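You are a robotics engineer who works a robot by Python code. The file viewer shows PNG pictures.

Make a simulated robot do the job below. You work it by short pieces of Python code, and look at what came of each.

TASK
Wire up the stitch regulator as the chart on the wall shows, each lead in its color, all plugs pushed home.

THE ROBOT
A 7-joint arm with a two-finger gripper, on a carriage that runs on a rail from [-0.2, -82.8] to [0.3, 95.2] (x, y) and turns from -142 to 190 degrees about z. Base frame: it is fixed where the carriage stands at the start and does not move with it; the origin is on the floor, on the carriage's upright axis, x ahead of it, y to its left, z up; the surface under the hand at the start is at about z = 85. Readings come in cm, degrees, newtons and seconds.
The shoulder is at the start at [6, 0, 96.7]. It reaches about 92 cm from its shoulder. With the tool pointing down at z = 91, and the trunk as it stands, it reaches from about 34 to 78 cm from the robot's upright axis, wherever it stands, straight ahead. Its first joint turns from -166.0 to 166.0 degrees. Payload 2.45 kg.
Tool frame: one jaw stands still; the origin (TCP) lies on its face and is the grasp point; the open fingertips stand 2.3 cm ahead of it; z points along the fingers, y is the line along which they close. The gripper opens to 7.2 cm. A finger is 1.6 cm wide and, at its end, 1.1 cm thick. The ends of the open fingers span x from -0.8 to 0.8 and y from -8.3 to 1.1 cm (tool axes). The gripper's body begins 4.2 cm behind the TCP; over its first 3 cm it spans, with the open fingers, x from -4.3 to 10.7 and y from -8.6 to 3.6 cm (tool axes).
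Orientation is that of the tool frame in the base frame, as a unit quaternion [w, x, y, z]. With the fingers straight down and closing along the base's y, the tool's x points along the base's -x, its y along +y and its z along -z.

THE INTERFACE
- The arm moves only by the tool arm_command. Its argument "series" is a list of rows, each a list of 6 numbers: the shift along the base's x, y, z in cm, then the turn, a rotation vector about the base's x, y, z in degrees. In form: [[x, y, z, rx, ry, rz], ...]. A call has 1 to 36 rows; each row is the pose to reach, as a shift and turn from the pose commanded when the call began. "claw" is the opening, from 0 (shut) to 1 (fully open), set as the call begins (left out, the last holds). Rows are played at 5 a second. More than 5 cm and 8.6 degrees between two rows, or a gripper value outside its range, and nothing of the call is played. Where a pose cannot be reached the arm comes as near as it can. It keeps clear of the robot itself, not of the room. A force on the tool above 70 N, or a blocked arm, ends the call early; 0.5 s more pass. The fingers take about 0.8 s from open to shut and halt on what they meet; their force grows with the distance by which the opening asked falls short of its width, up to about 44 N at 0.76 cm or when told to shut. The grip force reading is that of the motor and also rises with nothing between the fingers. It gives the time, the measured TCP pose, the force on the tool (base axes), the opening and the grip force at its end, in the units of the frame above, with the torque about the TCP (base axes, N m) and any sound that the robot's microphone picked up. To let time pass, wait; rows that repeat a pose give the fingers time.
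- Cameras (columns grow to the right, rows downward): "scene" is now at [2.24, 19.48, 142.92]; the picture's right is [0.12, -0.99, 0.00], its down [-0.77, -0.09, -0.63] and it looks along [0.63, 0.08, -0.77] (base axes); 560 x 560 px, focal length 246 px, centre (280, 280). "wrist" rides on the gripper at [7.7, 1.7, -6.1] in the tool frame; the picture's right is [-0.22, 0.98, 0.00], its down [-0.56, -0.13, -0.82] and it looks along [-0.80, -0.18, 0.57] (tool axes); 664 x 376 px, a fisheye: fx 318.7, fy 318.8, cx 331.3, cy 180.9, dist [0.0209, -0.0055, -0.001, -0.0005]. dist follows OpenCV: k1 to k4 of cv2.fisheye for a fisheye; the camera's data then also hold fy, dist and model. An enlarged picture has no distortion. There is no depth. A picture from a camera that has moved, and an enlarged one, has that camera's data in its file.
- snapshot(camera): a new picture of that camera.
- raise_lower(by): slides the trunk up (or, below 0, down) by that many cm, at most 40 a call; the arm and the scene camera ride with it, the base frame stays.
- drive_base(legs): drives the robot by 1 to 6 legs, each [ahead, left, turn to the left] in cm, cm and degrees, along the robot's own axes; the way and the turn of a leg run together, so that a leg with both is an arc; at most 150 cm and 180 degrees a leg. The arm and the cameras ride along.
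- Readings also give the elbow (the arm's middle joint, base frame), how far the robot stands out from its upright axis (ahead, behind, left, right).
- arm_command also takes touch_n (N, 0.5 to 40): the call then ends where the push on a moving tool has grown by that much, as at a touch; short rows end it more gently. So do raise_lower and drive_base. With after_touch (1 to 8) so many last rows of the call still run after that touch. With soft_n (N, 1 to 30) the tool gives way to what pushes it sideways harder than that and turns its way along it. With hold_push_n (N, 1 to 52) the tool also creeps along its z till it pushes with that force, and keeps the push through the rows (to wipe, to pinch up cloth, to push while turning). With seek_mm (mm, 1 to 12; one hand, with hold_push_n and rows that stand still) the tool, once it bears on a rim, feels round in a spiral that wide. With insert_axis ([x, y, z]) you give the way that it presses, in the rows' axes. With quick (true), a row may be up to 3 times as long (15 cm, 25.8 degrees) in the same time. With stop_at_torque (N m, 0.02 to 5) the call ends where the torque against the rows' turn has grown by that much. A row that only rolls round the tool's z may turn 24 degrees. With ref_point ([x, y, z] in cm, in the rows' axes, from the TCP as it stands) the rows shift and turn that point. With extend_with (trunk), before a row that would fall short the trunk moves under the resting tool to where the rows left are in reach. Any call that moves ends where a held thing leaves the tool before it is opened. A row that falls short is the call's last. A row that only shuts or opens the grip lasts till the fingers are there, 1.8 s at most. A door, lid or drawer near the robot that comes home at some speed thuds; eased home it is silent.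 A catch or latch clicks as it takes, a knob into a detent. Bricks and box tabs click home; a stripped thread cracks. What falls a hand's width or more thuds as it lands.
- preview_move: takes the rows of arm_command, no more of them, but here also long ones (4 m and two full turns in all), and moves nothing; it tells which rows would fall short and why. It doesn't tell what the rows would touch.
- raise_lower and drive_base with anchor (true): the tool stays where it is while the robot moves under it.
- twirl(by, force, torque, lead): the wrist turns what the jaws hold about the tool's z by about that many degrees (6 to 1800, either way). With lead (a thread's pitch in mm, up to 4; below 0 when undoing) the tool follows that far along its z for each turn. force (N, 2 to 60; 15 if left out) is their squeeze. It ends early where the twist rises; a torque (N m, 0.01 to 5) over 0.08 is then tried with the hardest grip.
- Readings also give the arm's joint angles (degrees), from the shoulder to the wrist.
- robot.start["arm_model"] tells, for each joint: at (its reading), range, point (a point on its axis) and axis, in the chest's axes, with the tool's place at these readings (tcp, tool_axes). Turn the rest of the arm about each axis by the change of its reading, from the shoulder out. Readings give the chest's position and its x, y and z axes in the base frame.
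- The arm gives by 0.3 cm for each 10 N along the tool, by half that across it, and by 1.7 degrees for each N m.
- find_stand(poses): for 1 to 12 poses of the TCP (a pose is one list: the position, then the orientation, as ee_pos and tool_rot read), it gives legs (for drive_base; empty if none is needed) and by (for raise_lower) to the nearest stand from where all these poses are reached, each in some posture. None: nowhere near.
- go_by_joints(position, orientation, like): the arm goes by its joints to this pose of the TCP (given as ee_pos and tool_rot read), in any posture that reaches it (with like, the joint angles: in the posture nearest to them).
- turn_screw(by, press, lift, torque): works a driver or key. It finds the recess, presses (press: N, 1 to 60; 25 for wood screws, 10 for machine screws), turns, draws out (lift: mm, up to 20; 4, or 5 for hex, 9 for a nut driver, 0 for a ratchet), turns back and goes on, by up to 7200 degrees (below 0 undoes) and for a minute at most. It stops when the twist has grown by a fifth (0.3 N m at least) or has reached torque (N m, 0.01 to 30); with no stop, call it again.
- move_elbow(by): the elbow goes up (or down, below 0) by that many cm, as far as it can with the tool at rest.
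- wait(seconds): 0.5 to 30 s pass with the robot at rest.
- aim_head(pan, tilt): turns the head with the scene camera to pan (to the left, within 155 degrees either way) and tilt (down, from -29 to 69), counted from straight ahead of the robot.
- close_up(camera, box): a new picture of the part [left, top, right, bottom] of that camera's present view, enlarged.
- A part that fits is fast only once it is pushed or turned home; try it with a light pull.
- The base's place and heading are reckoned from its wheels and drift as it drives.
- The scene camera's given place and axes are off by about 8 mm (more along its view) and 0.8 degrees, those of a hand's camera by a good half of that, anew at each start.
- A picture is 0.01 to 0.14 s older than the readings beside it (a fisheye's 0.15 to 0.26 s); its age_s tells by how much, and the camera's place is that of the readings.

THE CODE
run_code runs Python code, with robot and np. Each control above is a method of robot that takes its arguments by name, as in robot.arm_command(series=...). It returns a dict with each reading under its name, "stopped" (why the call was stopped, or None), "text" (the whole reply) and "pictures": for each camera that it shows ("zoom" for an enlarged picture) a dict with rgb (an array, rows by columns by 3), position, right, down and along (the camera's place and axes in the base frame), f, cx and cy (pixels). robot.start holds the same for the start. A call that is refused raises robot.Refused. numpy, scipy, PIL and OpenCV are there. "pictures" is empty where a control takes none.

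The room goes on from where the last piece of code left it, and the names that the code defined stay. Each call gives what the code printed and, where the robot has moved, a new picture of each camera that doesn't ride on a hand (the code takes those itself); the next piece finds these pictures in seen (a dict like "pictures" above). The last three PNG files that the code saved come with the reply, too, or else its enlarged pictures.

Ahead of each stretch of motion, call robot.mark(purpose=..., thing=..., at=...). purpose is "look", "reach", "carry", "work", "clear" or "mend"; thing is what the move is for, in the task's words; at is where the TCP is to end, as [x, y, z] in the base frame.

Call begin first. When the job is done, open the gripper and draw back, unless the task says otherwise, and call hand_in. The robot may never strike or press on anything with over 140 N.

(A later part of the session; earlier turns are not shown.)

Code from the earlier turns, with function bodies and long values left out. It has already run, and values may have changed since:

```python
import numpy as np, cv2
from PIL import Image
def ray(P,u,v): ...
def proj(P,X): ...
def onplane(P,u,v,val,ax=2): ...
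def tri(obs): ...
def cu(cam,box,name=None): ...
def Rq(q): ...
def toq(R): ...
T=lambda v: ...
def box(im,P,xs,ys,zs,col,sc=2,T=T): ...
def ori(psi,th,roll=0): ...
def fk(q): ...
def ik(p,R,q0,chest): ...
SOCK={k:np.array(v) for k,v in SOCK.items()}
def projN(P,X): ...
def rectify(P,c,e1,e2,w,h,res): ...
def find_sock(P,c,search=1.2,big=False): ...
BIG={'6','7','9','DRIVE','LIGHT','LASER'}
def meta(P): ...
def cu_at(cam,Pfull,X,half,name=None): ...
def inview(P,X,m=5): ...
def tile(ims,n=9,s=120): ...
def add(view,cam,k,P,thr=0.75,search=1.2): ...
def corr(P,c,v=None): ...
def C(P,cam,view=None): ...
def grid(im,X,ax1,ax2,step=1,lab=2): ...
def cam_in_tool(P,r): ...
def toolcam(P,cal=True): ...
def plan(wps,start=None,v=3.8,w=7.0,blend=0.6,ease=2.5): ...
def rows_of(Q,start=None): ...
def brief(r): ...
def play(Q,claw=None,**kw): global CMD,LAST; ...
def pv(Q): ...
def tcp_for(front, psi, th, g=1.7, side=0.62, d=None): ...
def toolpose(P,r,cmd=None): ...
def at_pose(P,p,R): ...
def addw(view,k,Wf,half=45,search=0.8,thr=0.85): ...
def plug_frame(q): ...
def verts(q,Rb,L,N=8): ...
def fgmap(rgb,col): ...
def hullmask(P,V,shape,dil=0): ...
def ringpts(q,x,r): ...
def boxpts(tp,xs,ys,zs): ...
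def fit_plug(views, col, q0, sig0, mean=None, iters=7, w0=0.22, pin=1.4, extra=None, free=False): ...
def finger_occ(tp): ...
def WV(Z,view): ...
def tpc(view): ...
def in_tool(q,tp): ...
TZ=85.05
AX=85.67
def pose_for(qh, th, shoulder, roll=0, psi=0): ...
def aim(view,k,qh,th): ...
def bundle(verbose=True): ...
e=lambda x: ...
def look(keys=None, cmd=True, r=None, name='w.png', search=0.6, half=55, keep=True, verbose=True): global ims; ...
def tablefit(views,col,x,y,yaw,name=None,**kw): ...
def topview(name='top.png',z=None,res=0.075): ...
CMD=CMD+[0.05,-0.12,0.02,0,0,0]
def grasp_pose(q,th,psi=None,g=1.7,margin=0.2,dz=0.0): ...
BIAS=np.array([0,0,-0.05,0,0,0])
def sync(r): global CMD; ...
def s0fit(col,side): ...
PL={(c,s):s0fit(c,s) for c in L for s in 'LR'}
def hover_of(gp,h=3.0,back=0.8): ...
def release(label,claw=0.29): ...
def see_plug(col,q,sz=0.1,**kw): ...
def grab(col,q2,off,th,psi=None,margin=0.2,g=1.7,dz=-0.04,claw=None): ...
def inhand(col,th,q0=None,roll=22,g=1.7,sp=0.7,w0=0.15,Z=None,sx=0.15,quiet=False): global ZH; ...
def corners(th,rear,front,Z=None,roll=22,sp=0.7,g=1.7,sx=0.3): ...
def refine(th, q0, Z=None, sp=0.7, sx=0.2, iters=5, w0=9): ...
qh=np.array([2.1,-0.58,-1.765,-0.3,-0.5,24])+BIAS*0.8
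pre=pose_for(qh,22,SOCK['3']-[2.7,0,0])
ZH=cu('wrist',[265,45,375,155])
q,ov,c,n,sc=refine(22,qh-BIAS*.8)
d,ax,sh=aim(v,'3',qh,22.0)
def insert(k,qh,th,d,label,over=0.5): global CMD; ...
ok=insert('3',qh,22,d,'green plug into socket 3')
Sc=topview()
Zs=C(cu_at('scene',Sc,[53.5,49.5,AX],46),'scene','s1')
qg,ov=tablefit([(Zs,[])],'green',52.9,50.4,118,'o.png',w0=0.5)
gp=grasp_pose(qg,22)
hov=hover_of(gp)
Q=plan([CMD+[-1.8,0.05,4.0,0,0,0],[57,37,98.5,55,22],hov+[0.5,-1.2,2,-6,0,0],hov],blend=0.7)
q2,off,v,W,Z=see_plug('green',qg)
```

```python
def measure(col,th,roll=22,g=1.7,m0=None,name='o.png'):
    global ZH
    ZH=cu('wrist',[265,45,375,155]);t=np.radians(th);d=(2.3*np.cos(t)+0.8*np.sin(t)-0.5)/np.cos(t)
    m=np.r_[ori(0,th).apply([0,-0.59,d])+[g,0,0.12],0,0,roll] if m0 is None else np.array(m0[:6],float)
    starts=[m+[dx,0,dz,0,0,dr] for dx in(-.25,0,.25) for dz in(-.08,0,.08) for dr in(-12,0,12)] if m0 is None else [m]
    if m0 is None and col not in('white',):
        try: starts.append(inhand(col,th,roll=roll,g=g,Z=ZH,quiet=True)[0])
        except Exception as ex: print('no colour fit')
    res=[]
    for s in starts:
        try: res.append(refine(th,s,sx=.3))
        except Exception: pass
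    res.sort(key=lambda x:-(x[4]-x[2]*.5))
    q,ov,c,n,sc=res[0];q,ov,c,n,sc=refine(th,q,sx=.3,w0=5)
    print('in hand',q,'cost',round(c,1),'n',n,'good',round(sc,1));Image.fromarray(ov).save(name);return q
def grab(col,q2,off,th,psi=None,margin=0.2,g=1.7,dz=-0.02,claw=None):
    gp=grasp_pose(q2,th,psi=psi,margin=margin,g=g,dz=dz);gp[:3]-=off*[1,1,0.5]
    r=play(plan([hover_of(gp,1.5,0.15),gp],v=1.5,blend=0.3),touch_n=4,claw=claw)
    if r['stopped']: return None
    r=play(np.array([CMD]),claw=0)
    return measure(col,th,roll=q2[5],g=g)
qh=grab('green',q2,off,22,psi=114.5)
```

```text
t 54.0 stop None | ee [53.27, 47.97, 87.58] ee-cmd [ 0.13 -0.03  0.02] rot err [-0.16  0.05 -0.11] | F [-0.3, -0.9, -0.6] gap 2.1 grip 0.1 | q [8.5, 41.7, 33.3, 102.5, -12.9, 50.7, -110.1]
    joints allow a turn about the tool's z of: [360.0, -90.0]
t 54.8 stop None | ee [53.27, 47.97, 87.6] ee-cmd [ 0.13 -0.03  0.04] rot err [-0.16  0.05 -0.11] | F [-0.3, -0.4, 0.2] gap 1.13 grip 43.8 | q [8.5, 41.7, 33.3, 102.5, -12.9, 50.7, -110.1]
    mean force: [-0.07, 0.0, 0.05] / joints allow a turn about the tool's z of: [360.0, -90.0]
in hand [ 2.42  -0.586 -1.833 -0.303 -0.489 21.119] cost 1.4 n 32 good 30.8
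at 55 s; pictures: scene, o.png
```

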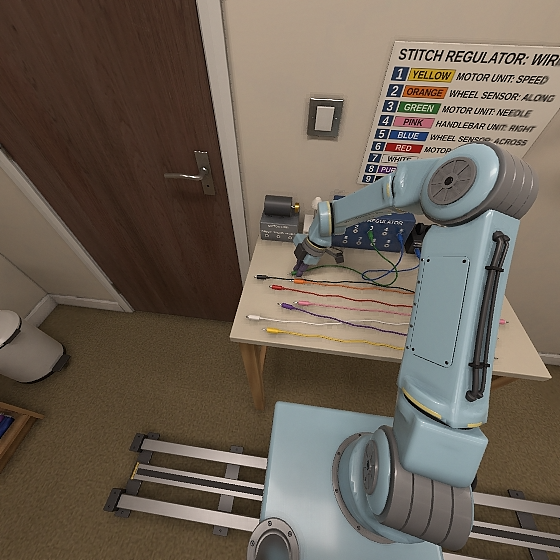

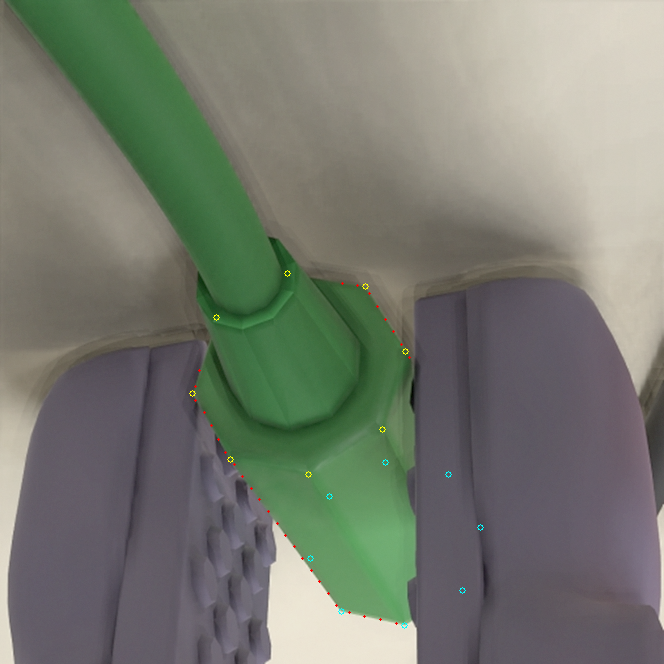

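```python
def prep(qh):
    q=np.array(qh[:6],float);q[3]*=0.3;q[4]=q[4]*0.5 if abs(q[4])<2 else q[4]+0.5*np.sign(-q[4]);q[2]-=0.05;return q
def approach(k,qh,th,via,label,gap=1.25,roll=0,blend=0.7,lead=(-1.5,0,0.4)):
    pin=0.95 if k in BIG else 1.4
    pre=pose_for(qh,th,SOCK[k]-[pin+gap,0,0],roll=roll);print('pre',pre)
    Q=plan(list(via)+[pre+np.r_[lead,0,0,0],pre],blend=blend)
    t=robot.preview_move(series=rows_of(Q))['text']
    if 'every row is in reach' not in t: print(t);return None
    robot.mark(purpose='carry', thing=label, at=[float(t) for t in pre[:3]])
    r=play(Q);return check(k,qh,th)
def check(k,qh,th):
    v,W=look()
    q=measure(None,th,m0=qh+[0,0,.05,0,0,0])
    d,ax,sh=aim(v,k,qh,th);return d,q
qh=prep(qh)
d,q=approach('NEEDLE',qh,22,[CMD+[0.3,0.2,2.5,-3,0,0],[56,51.5,91,55,22]],'green lead, plug to motor unit NEEDLE',lead=(-2,0,0.4))
topview();
```

```text
pre [62.31  53.215 89.047  0.091 22.244  0.   ]
t 59.1 stop None | ee [62.36, 53.09, 88.99] ee-cmd [ 0.05 -0.12 -0.06] rot err [ 0.29  0.1  -0.38] | F [0.3, 0.3, 0.2] gap 1.19 grip 43.8 | q [-44.7, 42.9, -29.0, 94.2, 13.4, 32.0, 0.5]
    joints allow a turn about the tool's z of: [220.0, -230.0]
w16 ['2', '6', '7', 'DRIVE', 'SPEED', 'LIGHT'] off [ 0.    0.   -0.09 -0.17  0.17  0.02] max res 0.6
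in hand [ 2.425 -0.581 -1.858 -0.202 -0.78  20.144] cost 2.3 n 32 good 28.8
shoulder [64.667 52.692 87.219] axis deg y,z [-0.302 -0.033] socket - tip [ 1.323 -0.052 -0.044] | tool-cmd [-0.069  0.067  0.047]
at 59 s; pictures: scene, w.png, o.png, top.png
```

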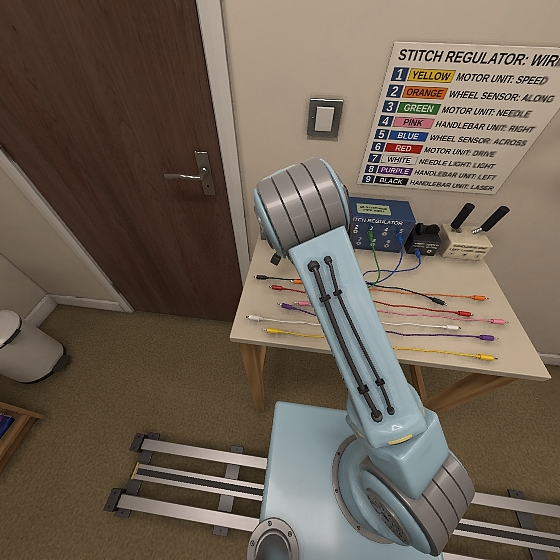

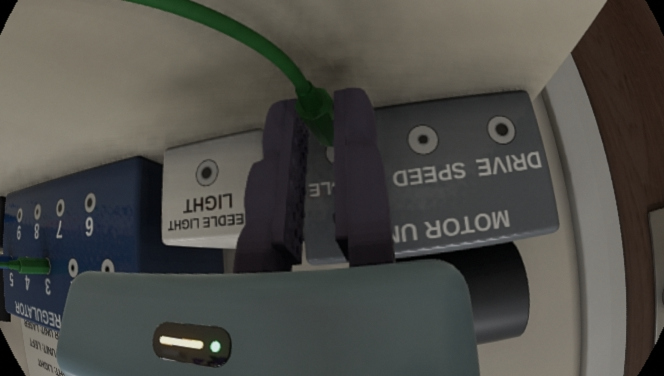

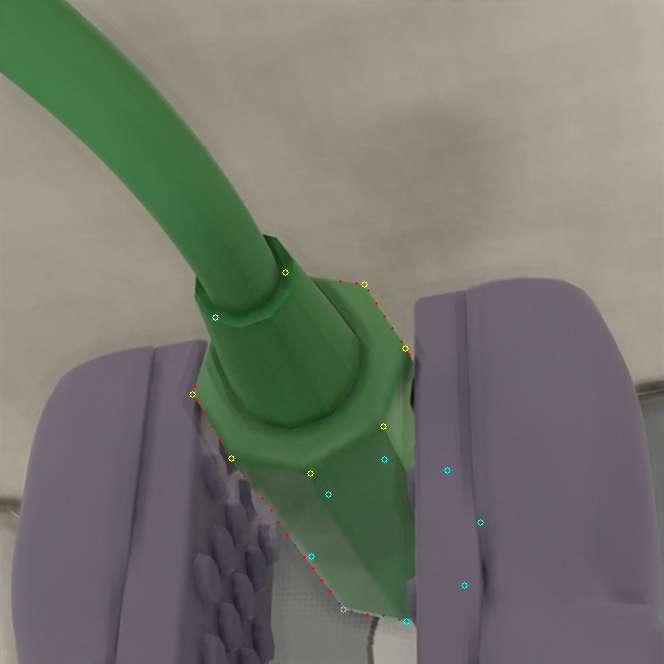

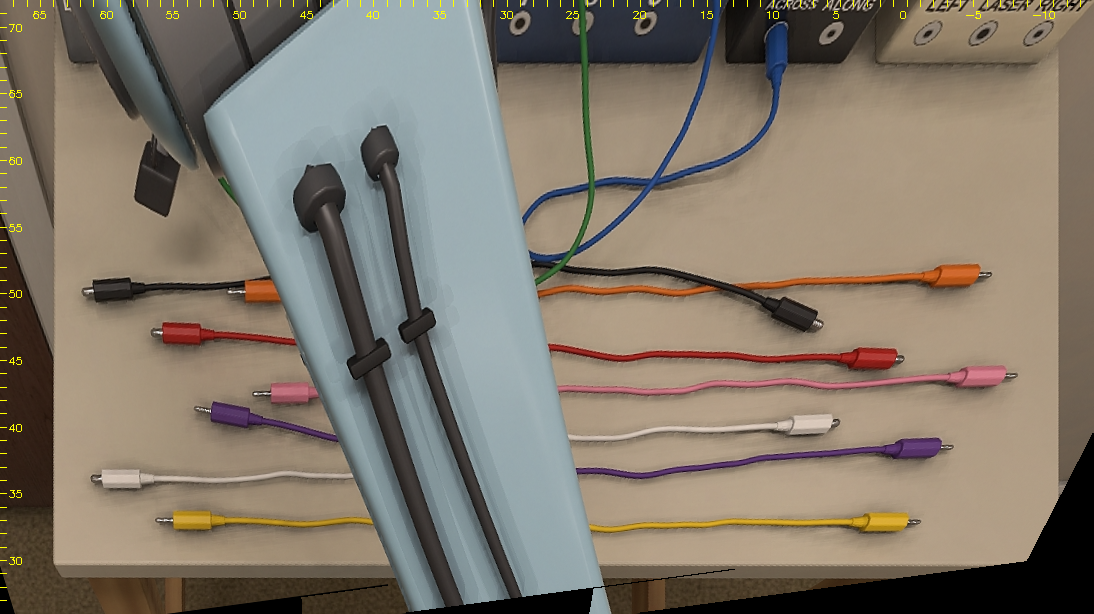

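```python
def finish(k,qh,th,d,label):
    ok=insert(k,qh,th,d,label);print('home:',ok)
    v,W=look(cmd=False,keep=False);aim(v,k,qh,th);return ok
finish('NEEDLE',qh,22,d,'green plug into motor unit NEEDLE')
```

```text
t 60.6 stop None | ee [64.23, 53.11, 89.01] ee-cmd [-0.14 -0.05  0.01] rot err [ 0.18  0.1  -0.41] | F [-4.4, -1.6, 1.9] gap 1.19 grip 44.1 | q [-43.0, 44.8, -28.6, 90.0, 12.7, 34.5, -0.3]
    joints allow a turn about the tool's z of: [220.0, -220.0]
t 61.7 stop None | ee [64.8, 53.08, 89.16] ee-cmd [-0.73 -0.08  0.16] rot err [ 0.09  0.57 -0.54] | F [-15.0, -2.9, 2.5] gap 1.19 grip 43.5 | q [-42.3, 45.7, -28.6, 87.9, 12.1, 36.4, -0.6]
    joints allow a turn about the tool's z of: [220.0, -220.0] / heard: snap
t 62.4 stop None | ee [64.77, 53.06, 89.13] ee-cmd [-0.16 -0.1   0.13] rot err [ 0.16  0.1  -0.29] | F [-0.4, 0.8, 1.4] gap 1.12 grip 43.5 | q [-42.3, 45.4, -28.4, 88.7, 12.4, 35.2, -0.6]
    joints allow a turn about the tool's z of: [220.0, -220.0]
home: True
w17 ['2', '6', '7', 'DRIVE', 'SPEED', 'LIGHT'] off [ 0.03  0.06 -0.04 -0.04  0.16 -0.08] max res 0.8
shoulder [67.273 52.635 87.199] axis deg y,z [-0.318 -0.082] socket - tip [-1.284  0.005 -0.022] | tool-cmd [-0.08   0.065  0.072]
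at 63 s; pictures: scene, w.png
```

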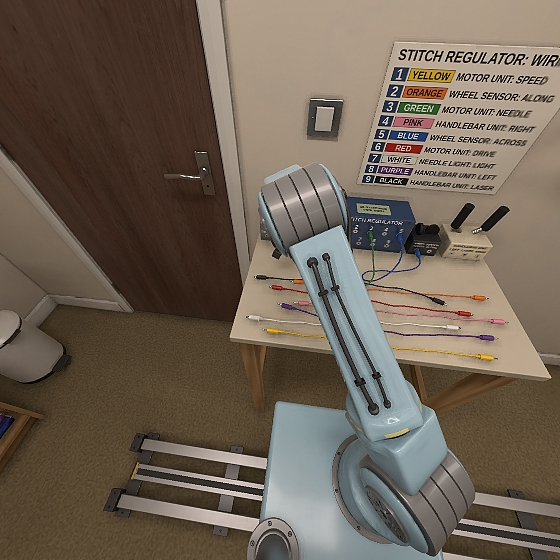

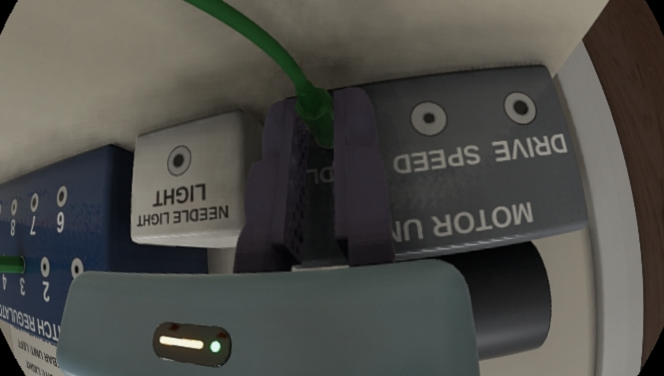

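```python
q=PL['black','L']+[0.15,0,0,0,0,0];gp=grasp_pose(q,28);hov=hover_of(gp)
release('green plug in NEEDLE')
robot.mark(purpose='reach', thing='black lead, left plug', at=[float(t) for t in gp[:3]])
Q=plan([CMD+[-2.2,0.05,4.0,0,0,0],[55,55.5,94,45,26],hov+[0.3,-0.3,1.2,-6,0,0],hov],blend=0.7);pv(Q)
r=play(Q)
q2,off,v,W,Z=see_plug('black',q)
topview();
```

```text
t 63.3 stop None | ee [64.9, 53.26, 88.88] ee-cmd [-0.03 -0.02 -0.12] rot err [ 0.25 -0.13 -0.16] | F [0.3, -0.3, -0.6] gap 2.04 grip 0.1 | q [-42.4, 45.4, -28.4, 88.7, 12.5, 35.0, -0.5]
    joints allow a turn about the tool's z of: [220.0, -220.0]
17 rows; every row is in reach
t 67.2 stop None | ee [49.58, 57.29, 90.48] ee-cmd [ 0.    0.01 -0.1 ] rot err [ 0.09  0.1  -0.17] | F [0.0, -0.7, 0.2] gap 2.04 grip 0.0 | q [-0.5, 35.6, 32.4, 108.9, 6.6, 34.3, -89.0]
    joints allow a turn about the tool's z of: [360.0, -140.0]
w18 ['DRIVE', 'SPEED'] off [-0.02  0.03 -0.09  0.01 -0.07 -0.03] max res 0.1
black on table [49.98 60.76 85.67 94.17 -0.23 20.33] [66] 0.35 [0.01 0.08 0.04 0.17 0.31 1.  ]
tool-cmd [ 0.058 -0.106 -0.064]
at 67 s; pictures: scene, w.png, o.png, top.png
```

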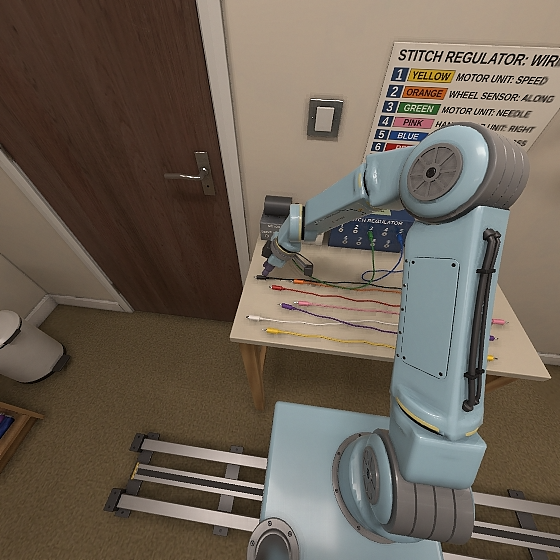

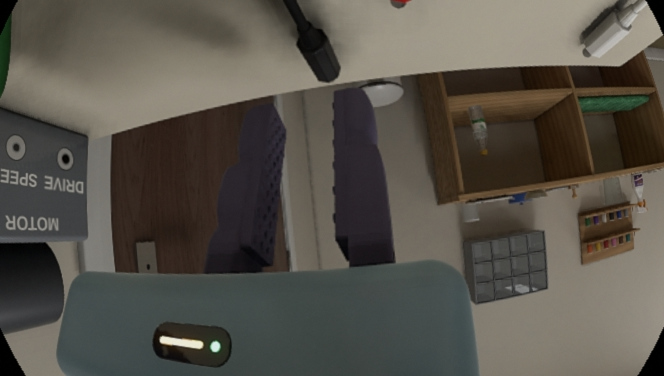

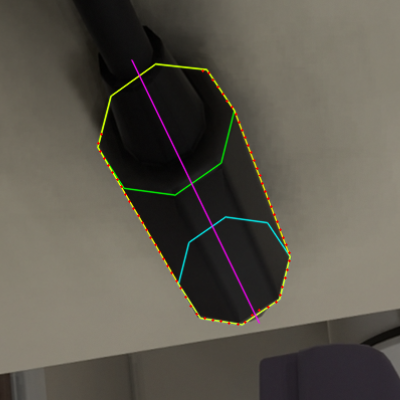

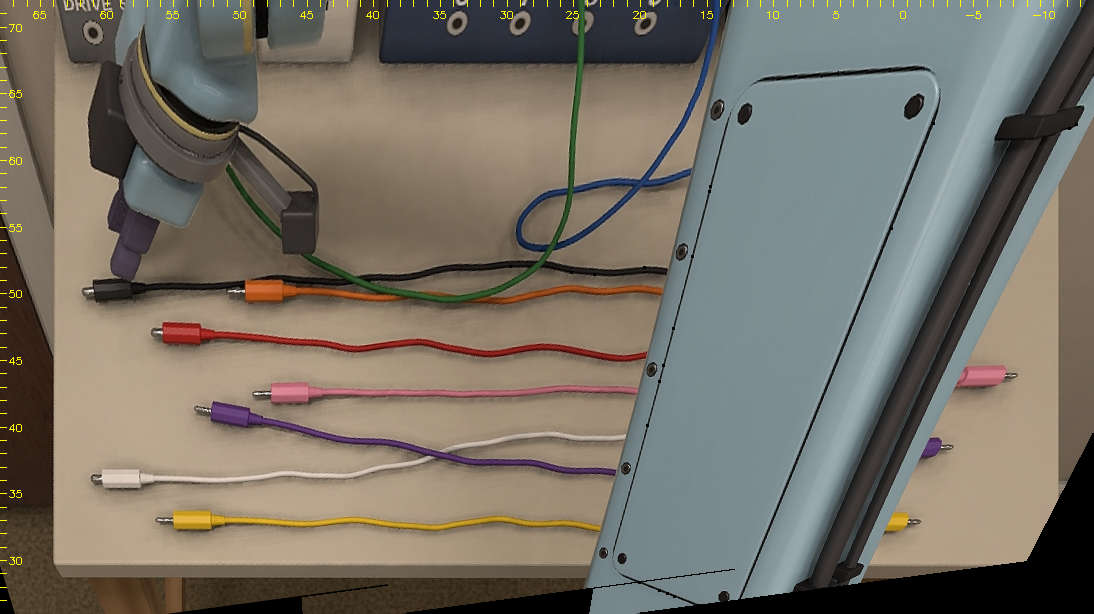

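```python
qh=grab('black',q2,off,28,g=1.75)
```

```text
t 68.9 stop None | ee [49.2, 58.0, 87.56] ee-cmd [-0.1  -0.05 -0.03] rot err [-0.07  0.26 -0.18] | F [0.1, -0.7, -0.4] gap 2.04 grip 0.1 | q [-1.8, 39.0, 32.2, 109.8, 7.2, 29.7, -88.2]
    joints allow a turn about the tool's z of: [360.0, -140.0]
t 69.7 stop None | ee [49.2, 58.01, 87.56] ee-cmd [-0.1  -0.04 -0.03] rot err [-0.07  0.26 -0.18] | F [0.2, -0.3, 0.1] gap 1.14 grip 43.9 | q [-1.8, 39.0, 32.2, 109.8, 7.2, 29.7, -88.2]
    mean force: [-0.1, 0.07, 0.47] / joints allow a turn about the tool's z of: [360.0, -140.0]
in hand [ 2.61  -0.577 -1.936 -0.317 -0.465 19.733] cost 1.9 n 30 good 28.1
at 70 s; pictures: scene, o.png
```

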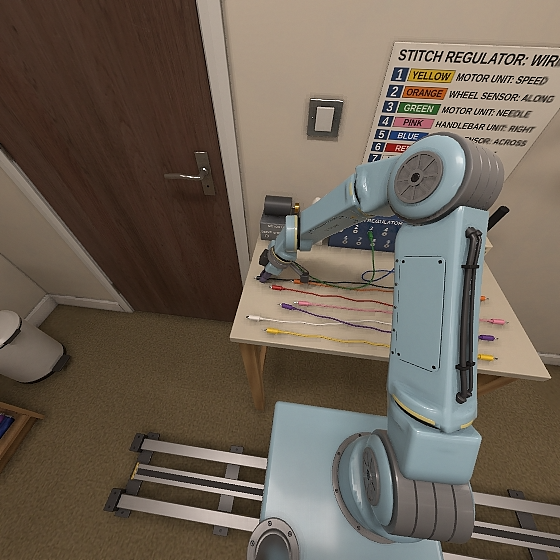

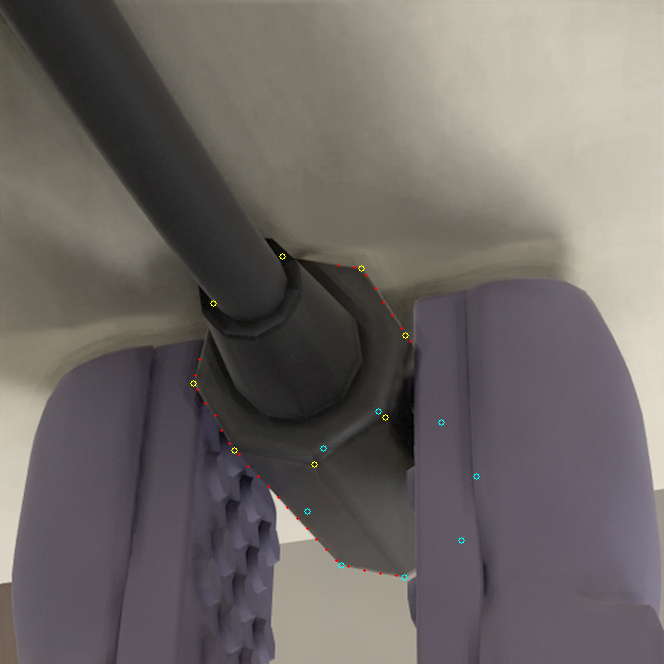

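```python
qh=prep(qh)
via=[CMD+[0,-1,6,0,0,0],[44,52,100,75,28,0],[43,38,101,40,28,-4],[50,25,99,5,28,-12]]
d,q=approach('9',qh,28,via,'black lead, plug to socket 9',roll=-12,lead=(-2.6,0.5,2.6),blend=0.8,gap=1.4)
topview();
```

```text
pre [ 62.399  21.817  89.591   0.095  28.233 -12.   ]
t 74.3 stop None | ee [62.35, 21.75, 89.31] ee-cmd [-0.05 -0.07 -0.28] rot err [ 0.14 -0.16  0.02] | F [0.1, -0.2, -0.2] gap 1.14 grip 43.8 | q [-1.9, 33.4, -9.1, 110.1, -25.8, 9.1, 12.4]
    joints allow a turn about the tool's z of: [260.0, -220.0]
w19 ['6', '7', '8', 'ALONG', 'LEFT', 'LASER'] off [-0.02  0.02  0.04 -0.18  0.15  0.02] max res 0.6
in hand [ 2.62  -0.57  -1.953 -0.602 -0.745 20.267] cost 4.7 n 28 good 23.8
shoulder [64.872 20.939 87.66 ] axis deg y,z [0.016 0.114] socket - tip [ 1.546 -0.093  0.117] | tool-cmd [-0.149  0.09  -0.122]
at 74 s; pictures: scene, w.png, o.png, top.png
```

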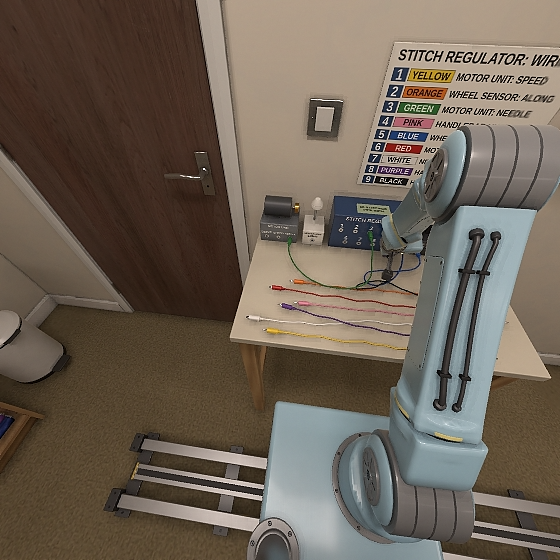

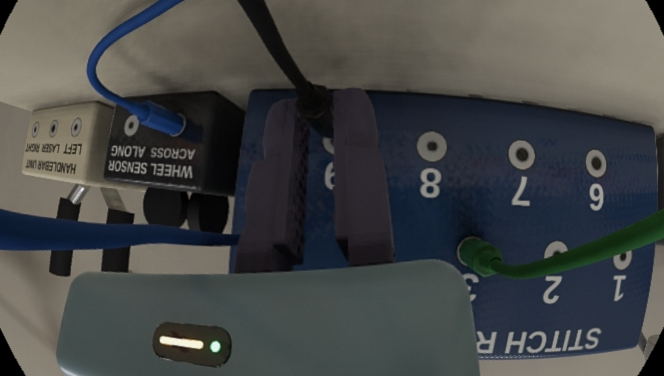

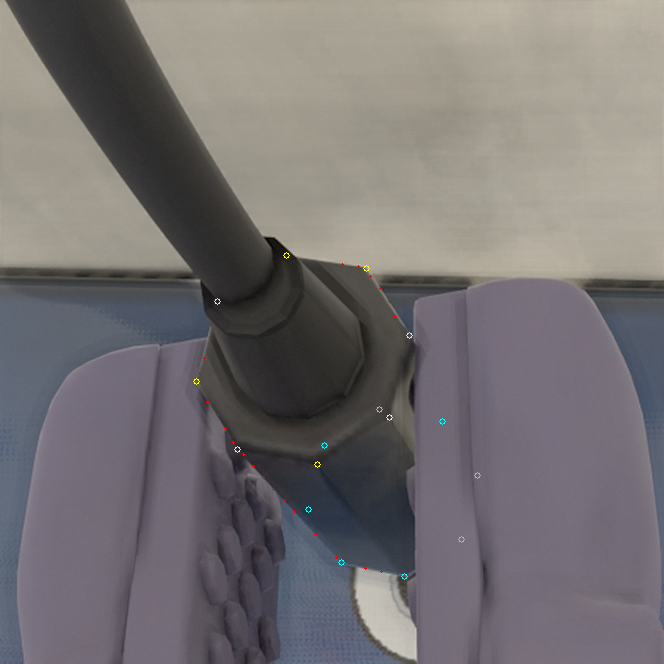

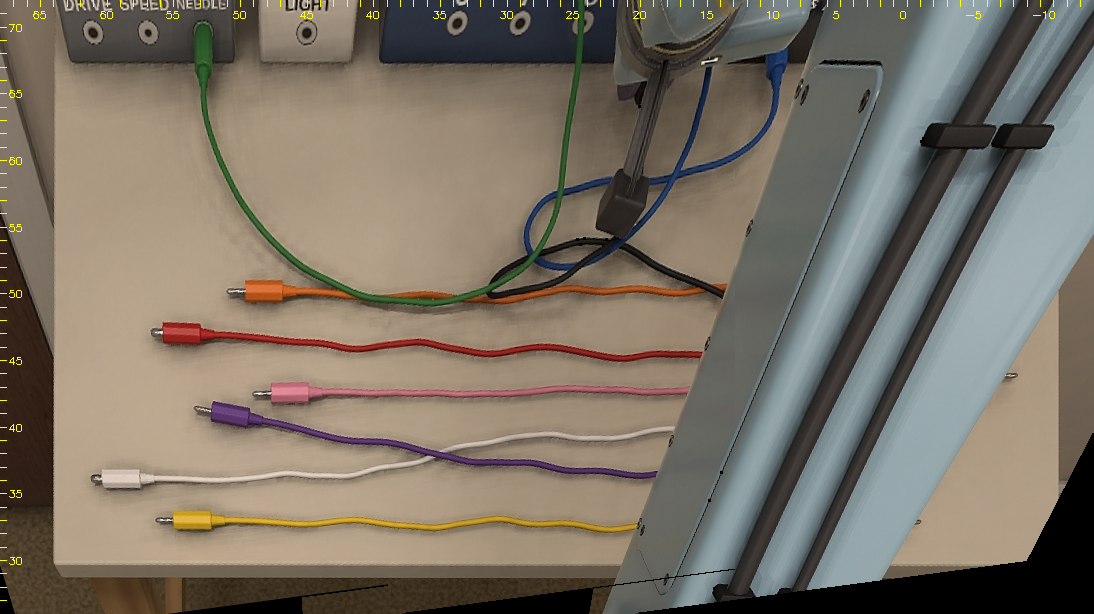

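```python
finish('9',qh,28,d,'black plug into socket 9')
ZH=cu('wrist',[265,45,375,155],'a.png')
```

```text
t 75.9 stop None | ee [64.02, 21.69, 89.67] ee-cmd [-0.43 -0.03 -0.04] rot err [ 0.16  0.36 -0.62] | F [-8.4, 0.0, 1.0] gap 1.14 grip 43.9 | q [-0.5, 34.9, -7.1, 105.9, -25.9, 13.1, 10.7]
    joints allow a turn about the tool's z of: [260.0, -220.0]
t 77.0 stop None | ee [64.59, 21.77, 89.59] ee-cmd [-0.8   0.05 -0.12] rot err [ 0.42  0.74 -0.72] | F [-21.8, 2.1, 0.1] gap 1.07 grip 43.6 | q [0.2, 35.6, -6.1, 104.3, -26.0, 14.8, 9.7]
    joints allow a turn about the tool's z of: [260.0, -210.0] / heard: snap
t 77.6 stop None | ee [64.56, 21.76, 89.54] ee-cmd [-0.06  0.04 -0.17] rot err [ 0.2   0.06 -0.23] | F [0.6, 0.3, -0.7] gap 1.13 grip 43.5 | q [-0.2, 35.3, -6.8, 105.2, -25.8, 13.1, 10.4]
    joints allow a turn about the tool's z of: [260.0, -220.0]
home: True
w20 ['6', '7', '8', 'LEFT', 'LASER'] off [ 0.08  0.05 -0.11 -0.05  0.09 -0.03] max res 0.3
shoulder [67.244 20.845 87.784] axis deg y,z [-0.381 -0.04 ] socket - tip [-0.826  0.007 -0.004] | tool-cmd [ 0.015  0.101 -0.105]
at 78 s; pictures: scene, w.png, a.png
```

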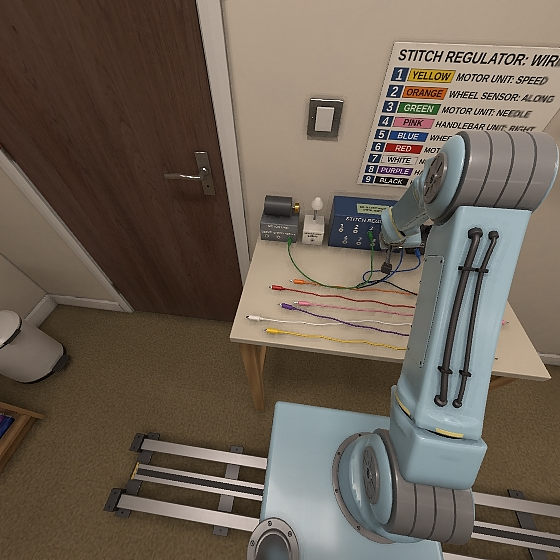

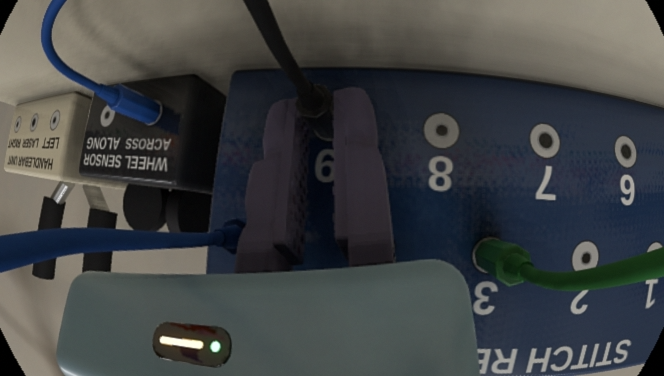

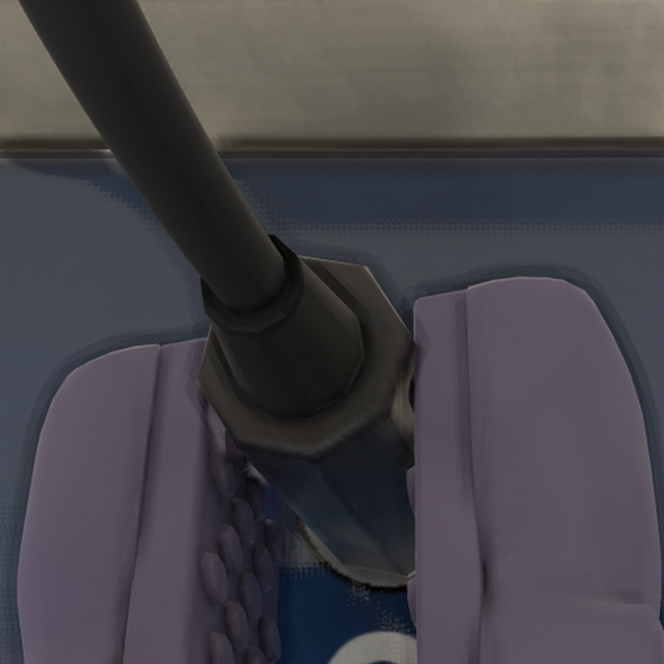

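```python
q=PL['black','R'];gp=grasp_pose(q,22,psi=-100);hov=hover_of(gp,6.5,2.5)
release('black plug in socket 9',claw=0.27)
robot.mark(purpose='reach', thing='black lead, other plug', at=[float(t) for t in gp[:3]])
Q=plan([CMD+[-3.2,1.0,4.5,0,0,0],[55,19,99,-30,24,-4],hov+[1,1.5,2.5,12,0,0],hov],blend=0.7);pv(Q)
r=play(Q)
v,W=look();topview();
```

```text
t 78.5 stop None | ee [64.49, 21.79, 89.61] ee-cmd [-0.13 -0.05 -0.1 ] rot err [ 0.23 -0.06 -0.33] | F [-0.3, 1.1, -1.3] gap 1.87 grip 0.1 | q [-0.4, 35.2, -6.9, 105.3, -25.8, 13.0, 10.5]
    joints allow a turn about the tool's z of: [260.0, -220.0]
19 rows; every row is in reach
t 82.6 stop None | ee [49.98, 12.09, 93.96] ee-cmd [ 0.1  -0.   -0.14] rot err [-0.02 -0.1  -0.31] | F [0.7, 0.8, 0.1] gap 1.95 grip 0.0 | q [-15.0, 30.4, -37.5, 110.4, -18.6, 48.4, 73.8]
    joints allow a turn about the tool's z of: [230.0, -270.0]
at 83 s; pictures: scene, w.png, top.png
```

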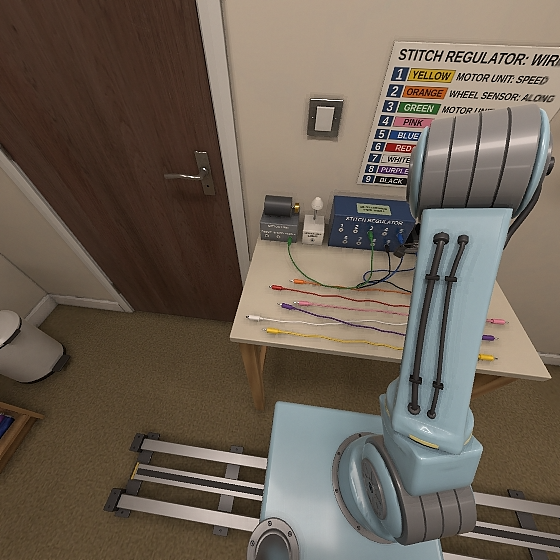

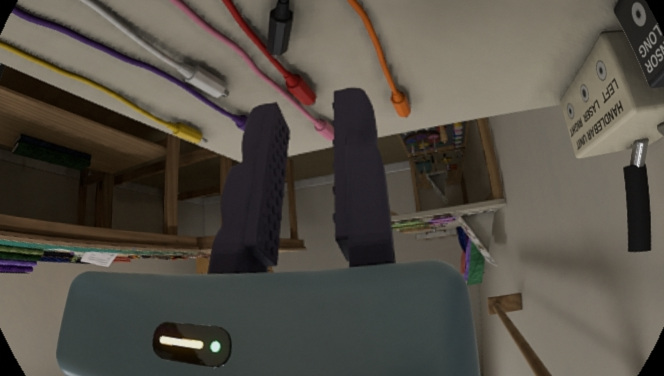

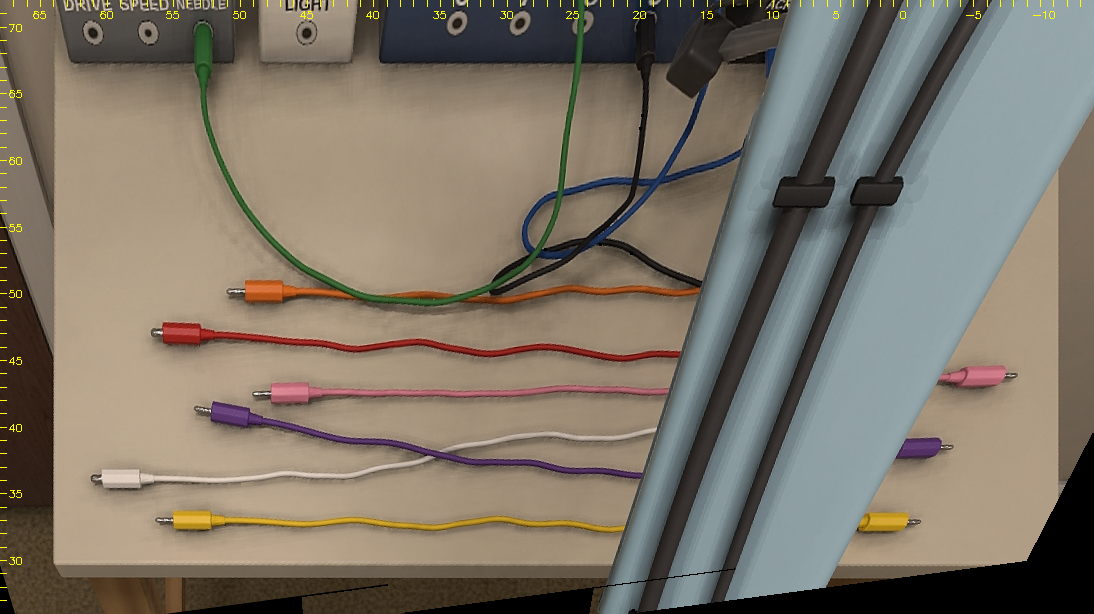

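```python
def flat(P,c,name='pl.png',w=7,h=5,res=0.02,z=None):
    a,X=rectify(P,[c[0],c[1],TZ+0.2 if z is None else z],[0,-1,0],[-1,0,0],w,h,res);Image.fromarray(grid(a,X,1,0,1,1)).save(name)
Pw=WV(W,v);a=onplane(Pw,283,17,AX);b=onplane(Pw,278,47,AX);print(a,b)
Z=cu('wrist',[220,0,340,120])
yaw=np.degrees(np.arctan2(*(b-a)[1::-1]));c=(a+b)/2+(b-a)/np.linalg.norm(b-a)*1.39
q2,ov=tablefit([(WV(Z,v),[])],'black',c[0],c[1],yaw,'o.png',sz=0.05,w0=0.4)
off=tpc(v)[0]-CMD[:3];print(off)
flat(WV(cu('wrist',[180,0,420,240]),v),q2)
```

```text
[47.266 10.421 85.67 ] [45.813  8.396 85.67 ]
black on table [  45.67    8.24   85.54 -124.77   -0.39    1.26] [73] 0.47 [0.04 0.07 0.06 0.16 0.42 1.07]
[ 0.085  0.014 -0.062]
at 83 s; pictures: o.png, pl.png
```

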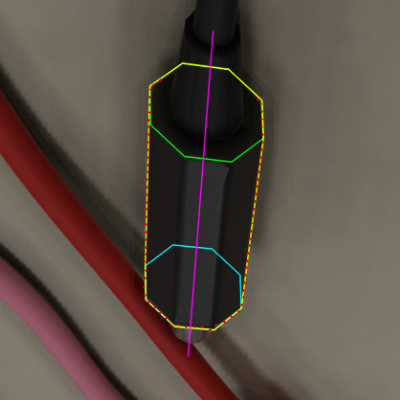

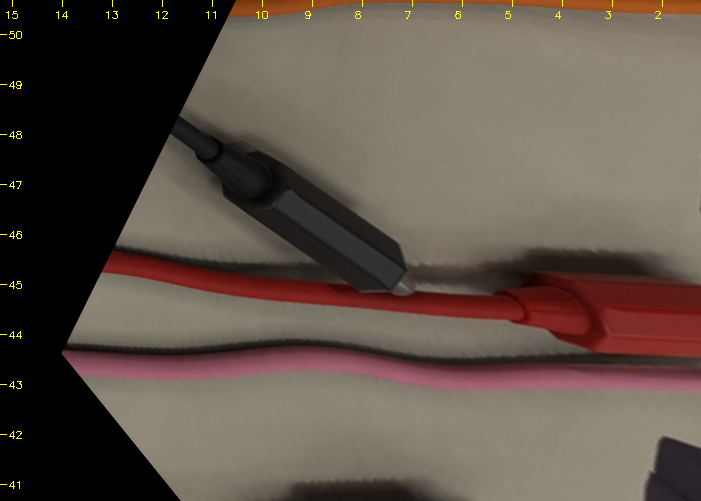

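```python
gp=grasp_pose(q2,26,margin=0.5,g=2.0);gp[:3]-=off*[1,1,.5];hov=hover_of(gp,2.3,0.5)
r=play(plan([hov]))
q2,off,v,W,Z=see_plug('black',q2)
Pw=WV(cu('wrist',[180,0,400,220]),v)
gp=grasp_pose(q2,26,margin=0.5,g=2.0)
a,X=rectify(Pw,[q2[0]+.5,q2[1]+1.5,TZ+0.4],[0,-1,0],[-1,0,0],5,3.5,0.0125);a=grid(a,X,1,0,1,1)
def foot(a,X,gp,gap):
    tp=(gp[:3],ori(*gp[3:]));res=abs(X[0,1,1]-X[0,0,1])
    for ys in((0,1.1),(-gap-1.1,-gap)):
        B=boxpts(tp,(-.8,.8),ys,(2.3,))[[0,1,3,2]]
        cv2.polylines(a,[np.int32([[(X[0,0,1]-b[1])/res,(X[0,0,0]-b[0])/res] for b in B])],True,(0,255,255),1)
    return a
Image.fromarray(foot(a,X,gp,1.95)).save('pl.png')
```

```text
t 84.5 stop None | ee [48.61, 10.39, 89.86] ee-cmd [ 0.13 -0.01 -0.06] rot err [-0.12  0.1  -0.47] | F [0.6, 0.3, 0.5] gap 1.95 grip 0.0 | q [-15.5, 39.8, -42.9, 108.0, -13.9, 54.9, 88.5]
    joints allow a turn about the tool's z of: [210.0, -300.0]
black on table [  45.85    8.15   85.74 -124.41   -0.09    4.03] [59] 0.37 [0.05 0.05 0.04 0.19 0.27 1.58]
tool-cmd [0.089 0.01  0.031]
at 84 s; pictures: scene, w.png, o.png, pl.png
```

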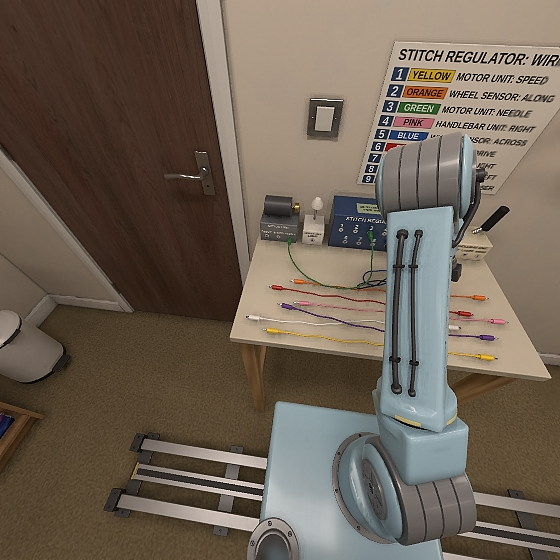

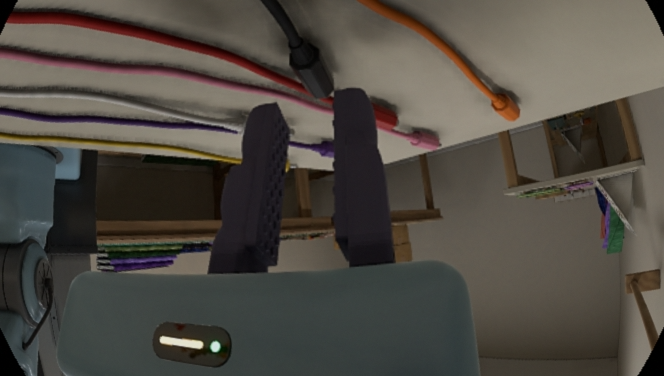

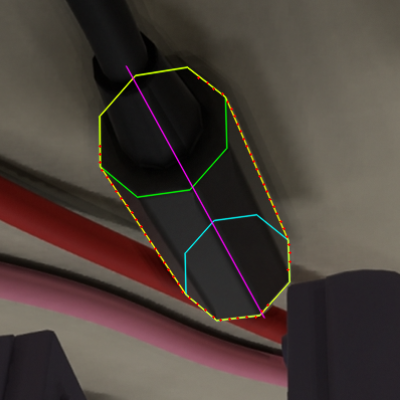

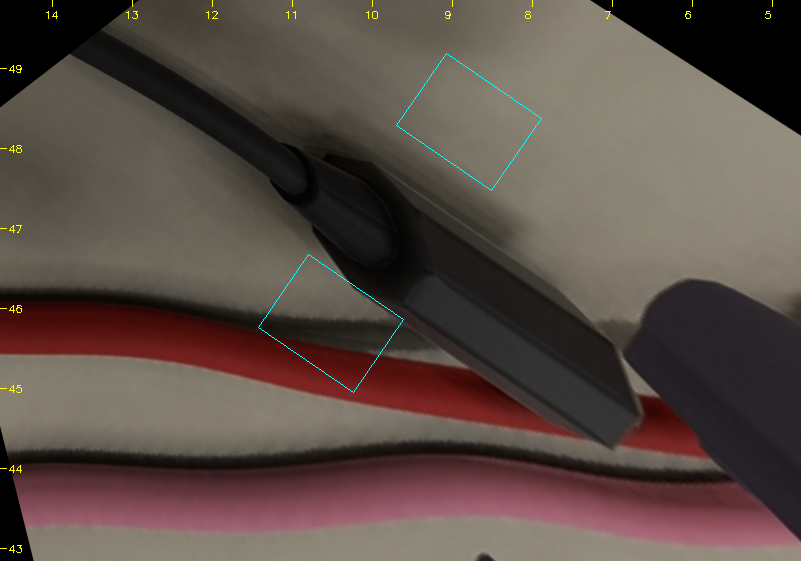

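```python
def grab(col,q2,off,th,psi=None,margin=0.2,g=1.7,dz=-0.02,claw=None):
    gp=grasp_pose(q2,th,psi=psi,margin=margin,g=g,dz=dz);gp[:3]-=off*[1,1,0.5]
    r=play(plan([hover_of(gp,min(1.5,(CMD[2]-gp[2])*.55),0.15),gp],v=1.5,blend=0.3),touch_n=4,claw=claw)
    if r['stopped']: return None
    r=play(np.array([CMD]),claw=0)
    return measure(col,th,roll=q2[5],g=g)
qh=grab('black',q2,off,26,margin=0.48,g=2.0,dz=0.0)
```

```text
t 86.1 stop None | ee [48.31, 9.8, 87.65] ee-cmd [-0.03 -0.13  0.08] rot err [ 0.05 -0.01 -0.31] | F [0.0, -0.2, 0.6] gap 1.95 grip 0.0 | q [-14.1, 42.0, -41.6, 109.1, -11.7, 50.6, 89.0]
    joints allow a turn about the tool's z of: [200.0, -300.0]
t 86.8 stop None | ee [48.31, 9.8, 87.64] ee-cmd [-0.03 -0.13  0.07] rot err [ 0.1  -0.1  -0.29] | F [-0.4, 0.5, 0.7] gap 1.14 grip 43.7 | q [-14.1, 41.9, -41.6, 109.1, -11.6, 50.6, 89.0]
    mean force: [0.13, -0.14, 0.09] / joints allow a turn about the tool's z of: [200.0, -300.0]
in hand [ 2.77  -0.609 -1.819 -0.936 -0.326 14.024] cost 3.1 n 29 good 27.8
at 87 s; pictures: scene, o.png
```

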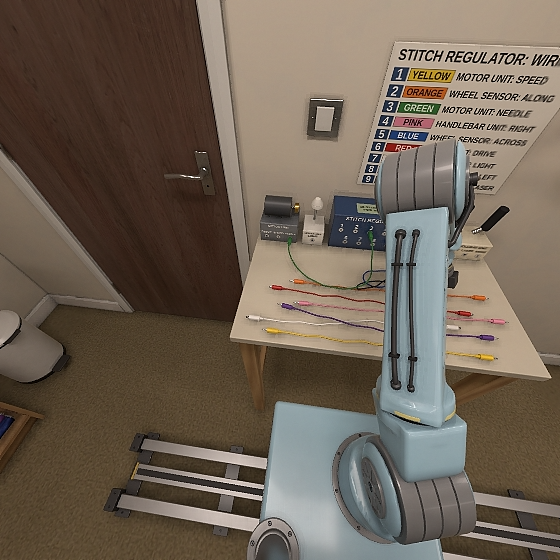

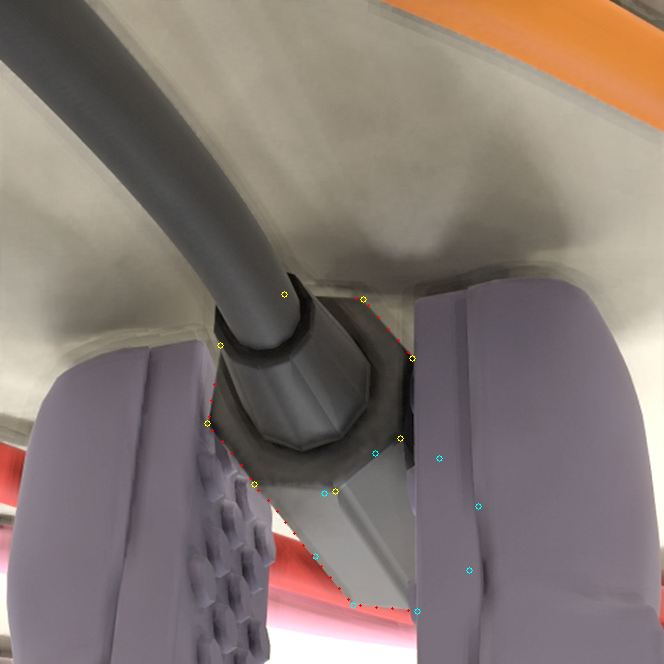

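```python
qh=prep(qh)
via=[CMD+[0.3,-0.5,3.5,3,0,0],[53,2,93,-75,26,0],[57.5,-2.5,91.5,-20,26,0]]
d,q=approach('LASER',qh,26,via,'black lead, plug to handlebar unit LASER',blend=0.8,gap=1.4)
topview();
```

```text
pre [62.221 -3.341 89.041  0.281 26.163  0.   ]
t 91.5 stop None | ee [62.21, -3.4, 88.87] ee-cmd [-0.01 -0.06 -0.17] rot err [ 0.08  0.04 -0.62] | F [0.4, 0.2, -0.4] gap 1.14 grip 43.7 | q [52.2, 47.6, 30.5, 86.3, -24.0, 33.3, -31.2]
    joints allow a turn about the tool's z of: [280.0, -160.0]
w23 ['ALONG', 'LEFT'] off [-0.    0.07  0.07 -0.04  0.05 -0.06] max res 0.0
in hand [ 2.748 -0.607 -1.849 -1.226 -0.875 13.982] cost 3.6 n 28 good 27.2
shoulder [64.993 -3.914 87.011] axis deg y,z [-0.324 -0.088] socket - tip [ 1.407 -0.017  0.17 ] | tool-cmd [-0.001  0.036 -0.164]
at 91 s; pictures: scene, w.png, o.png, top.png
```

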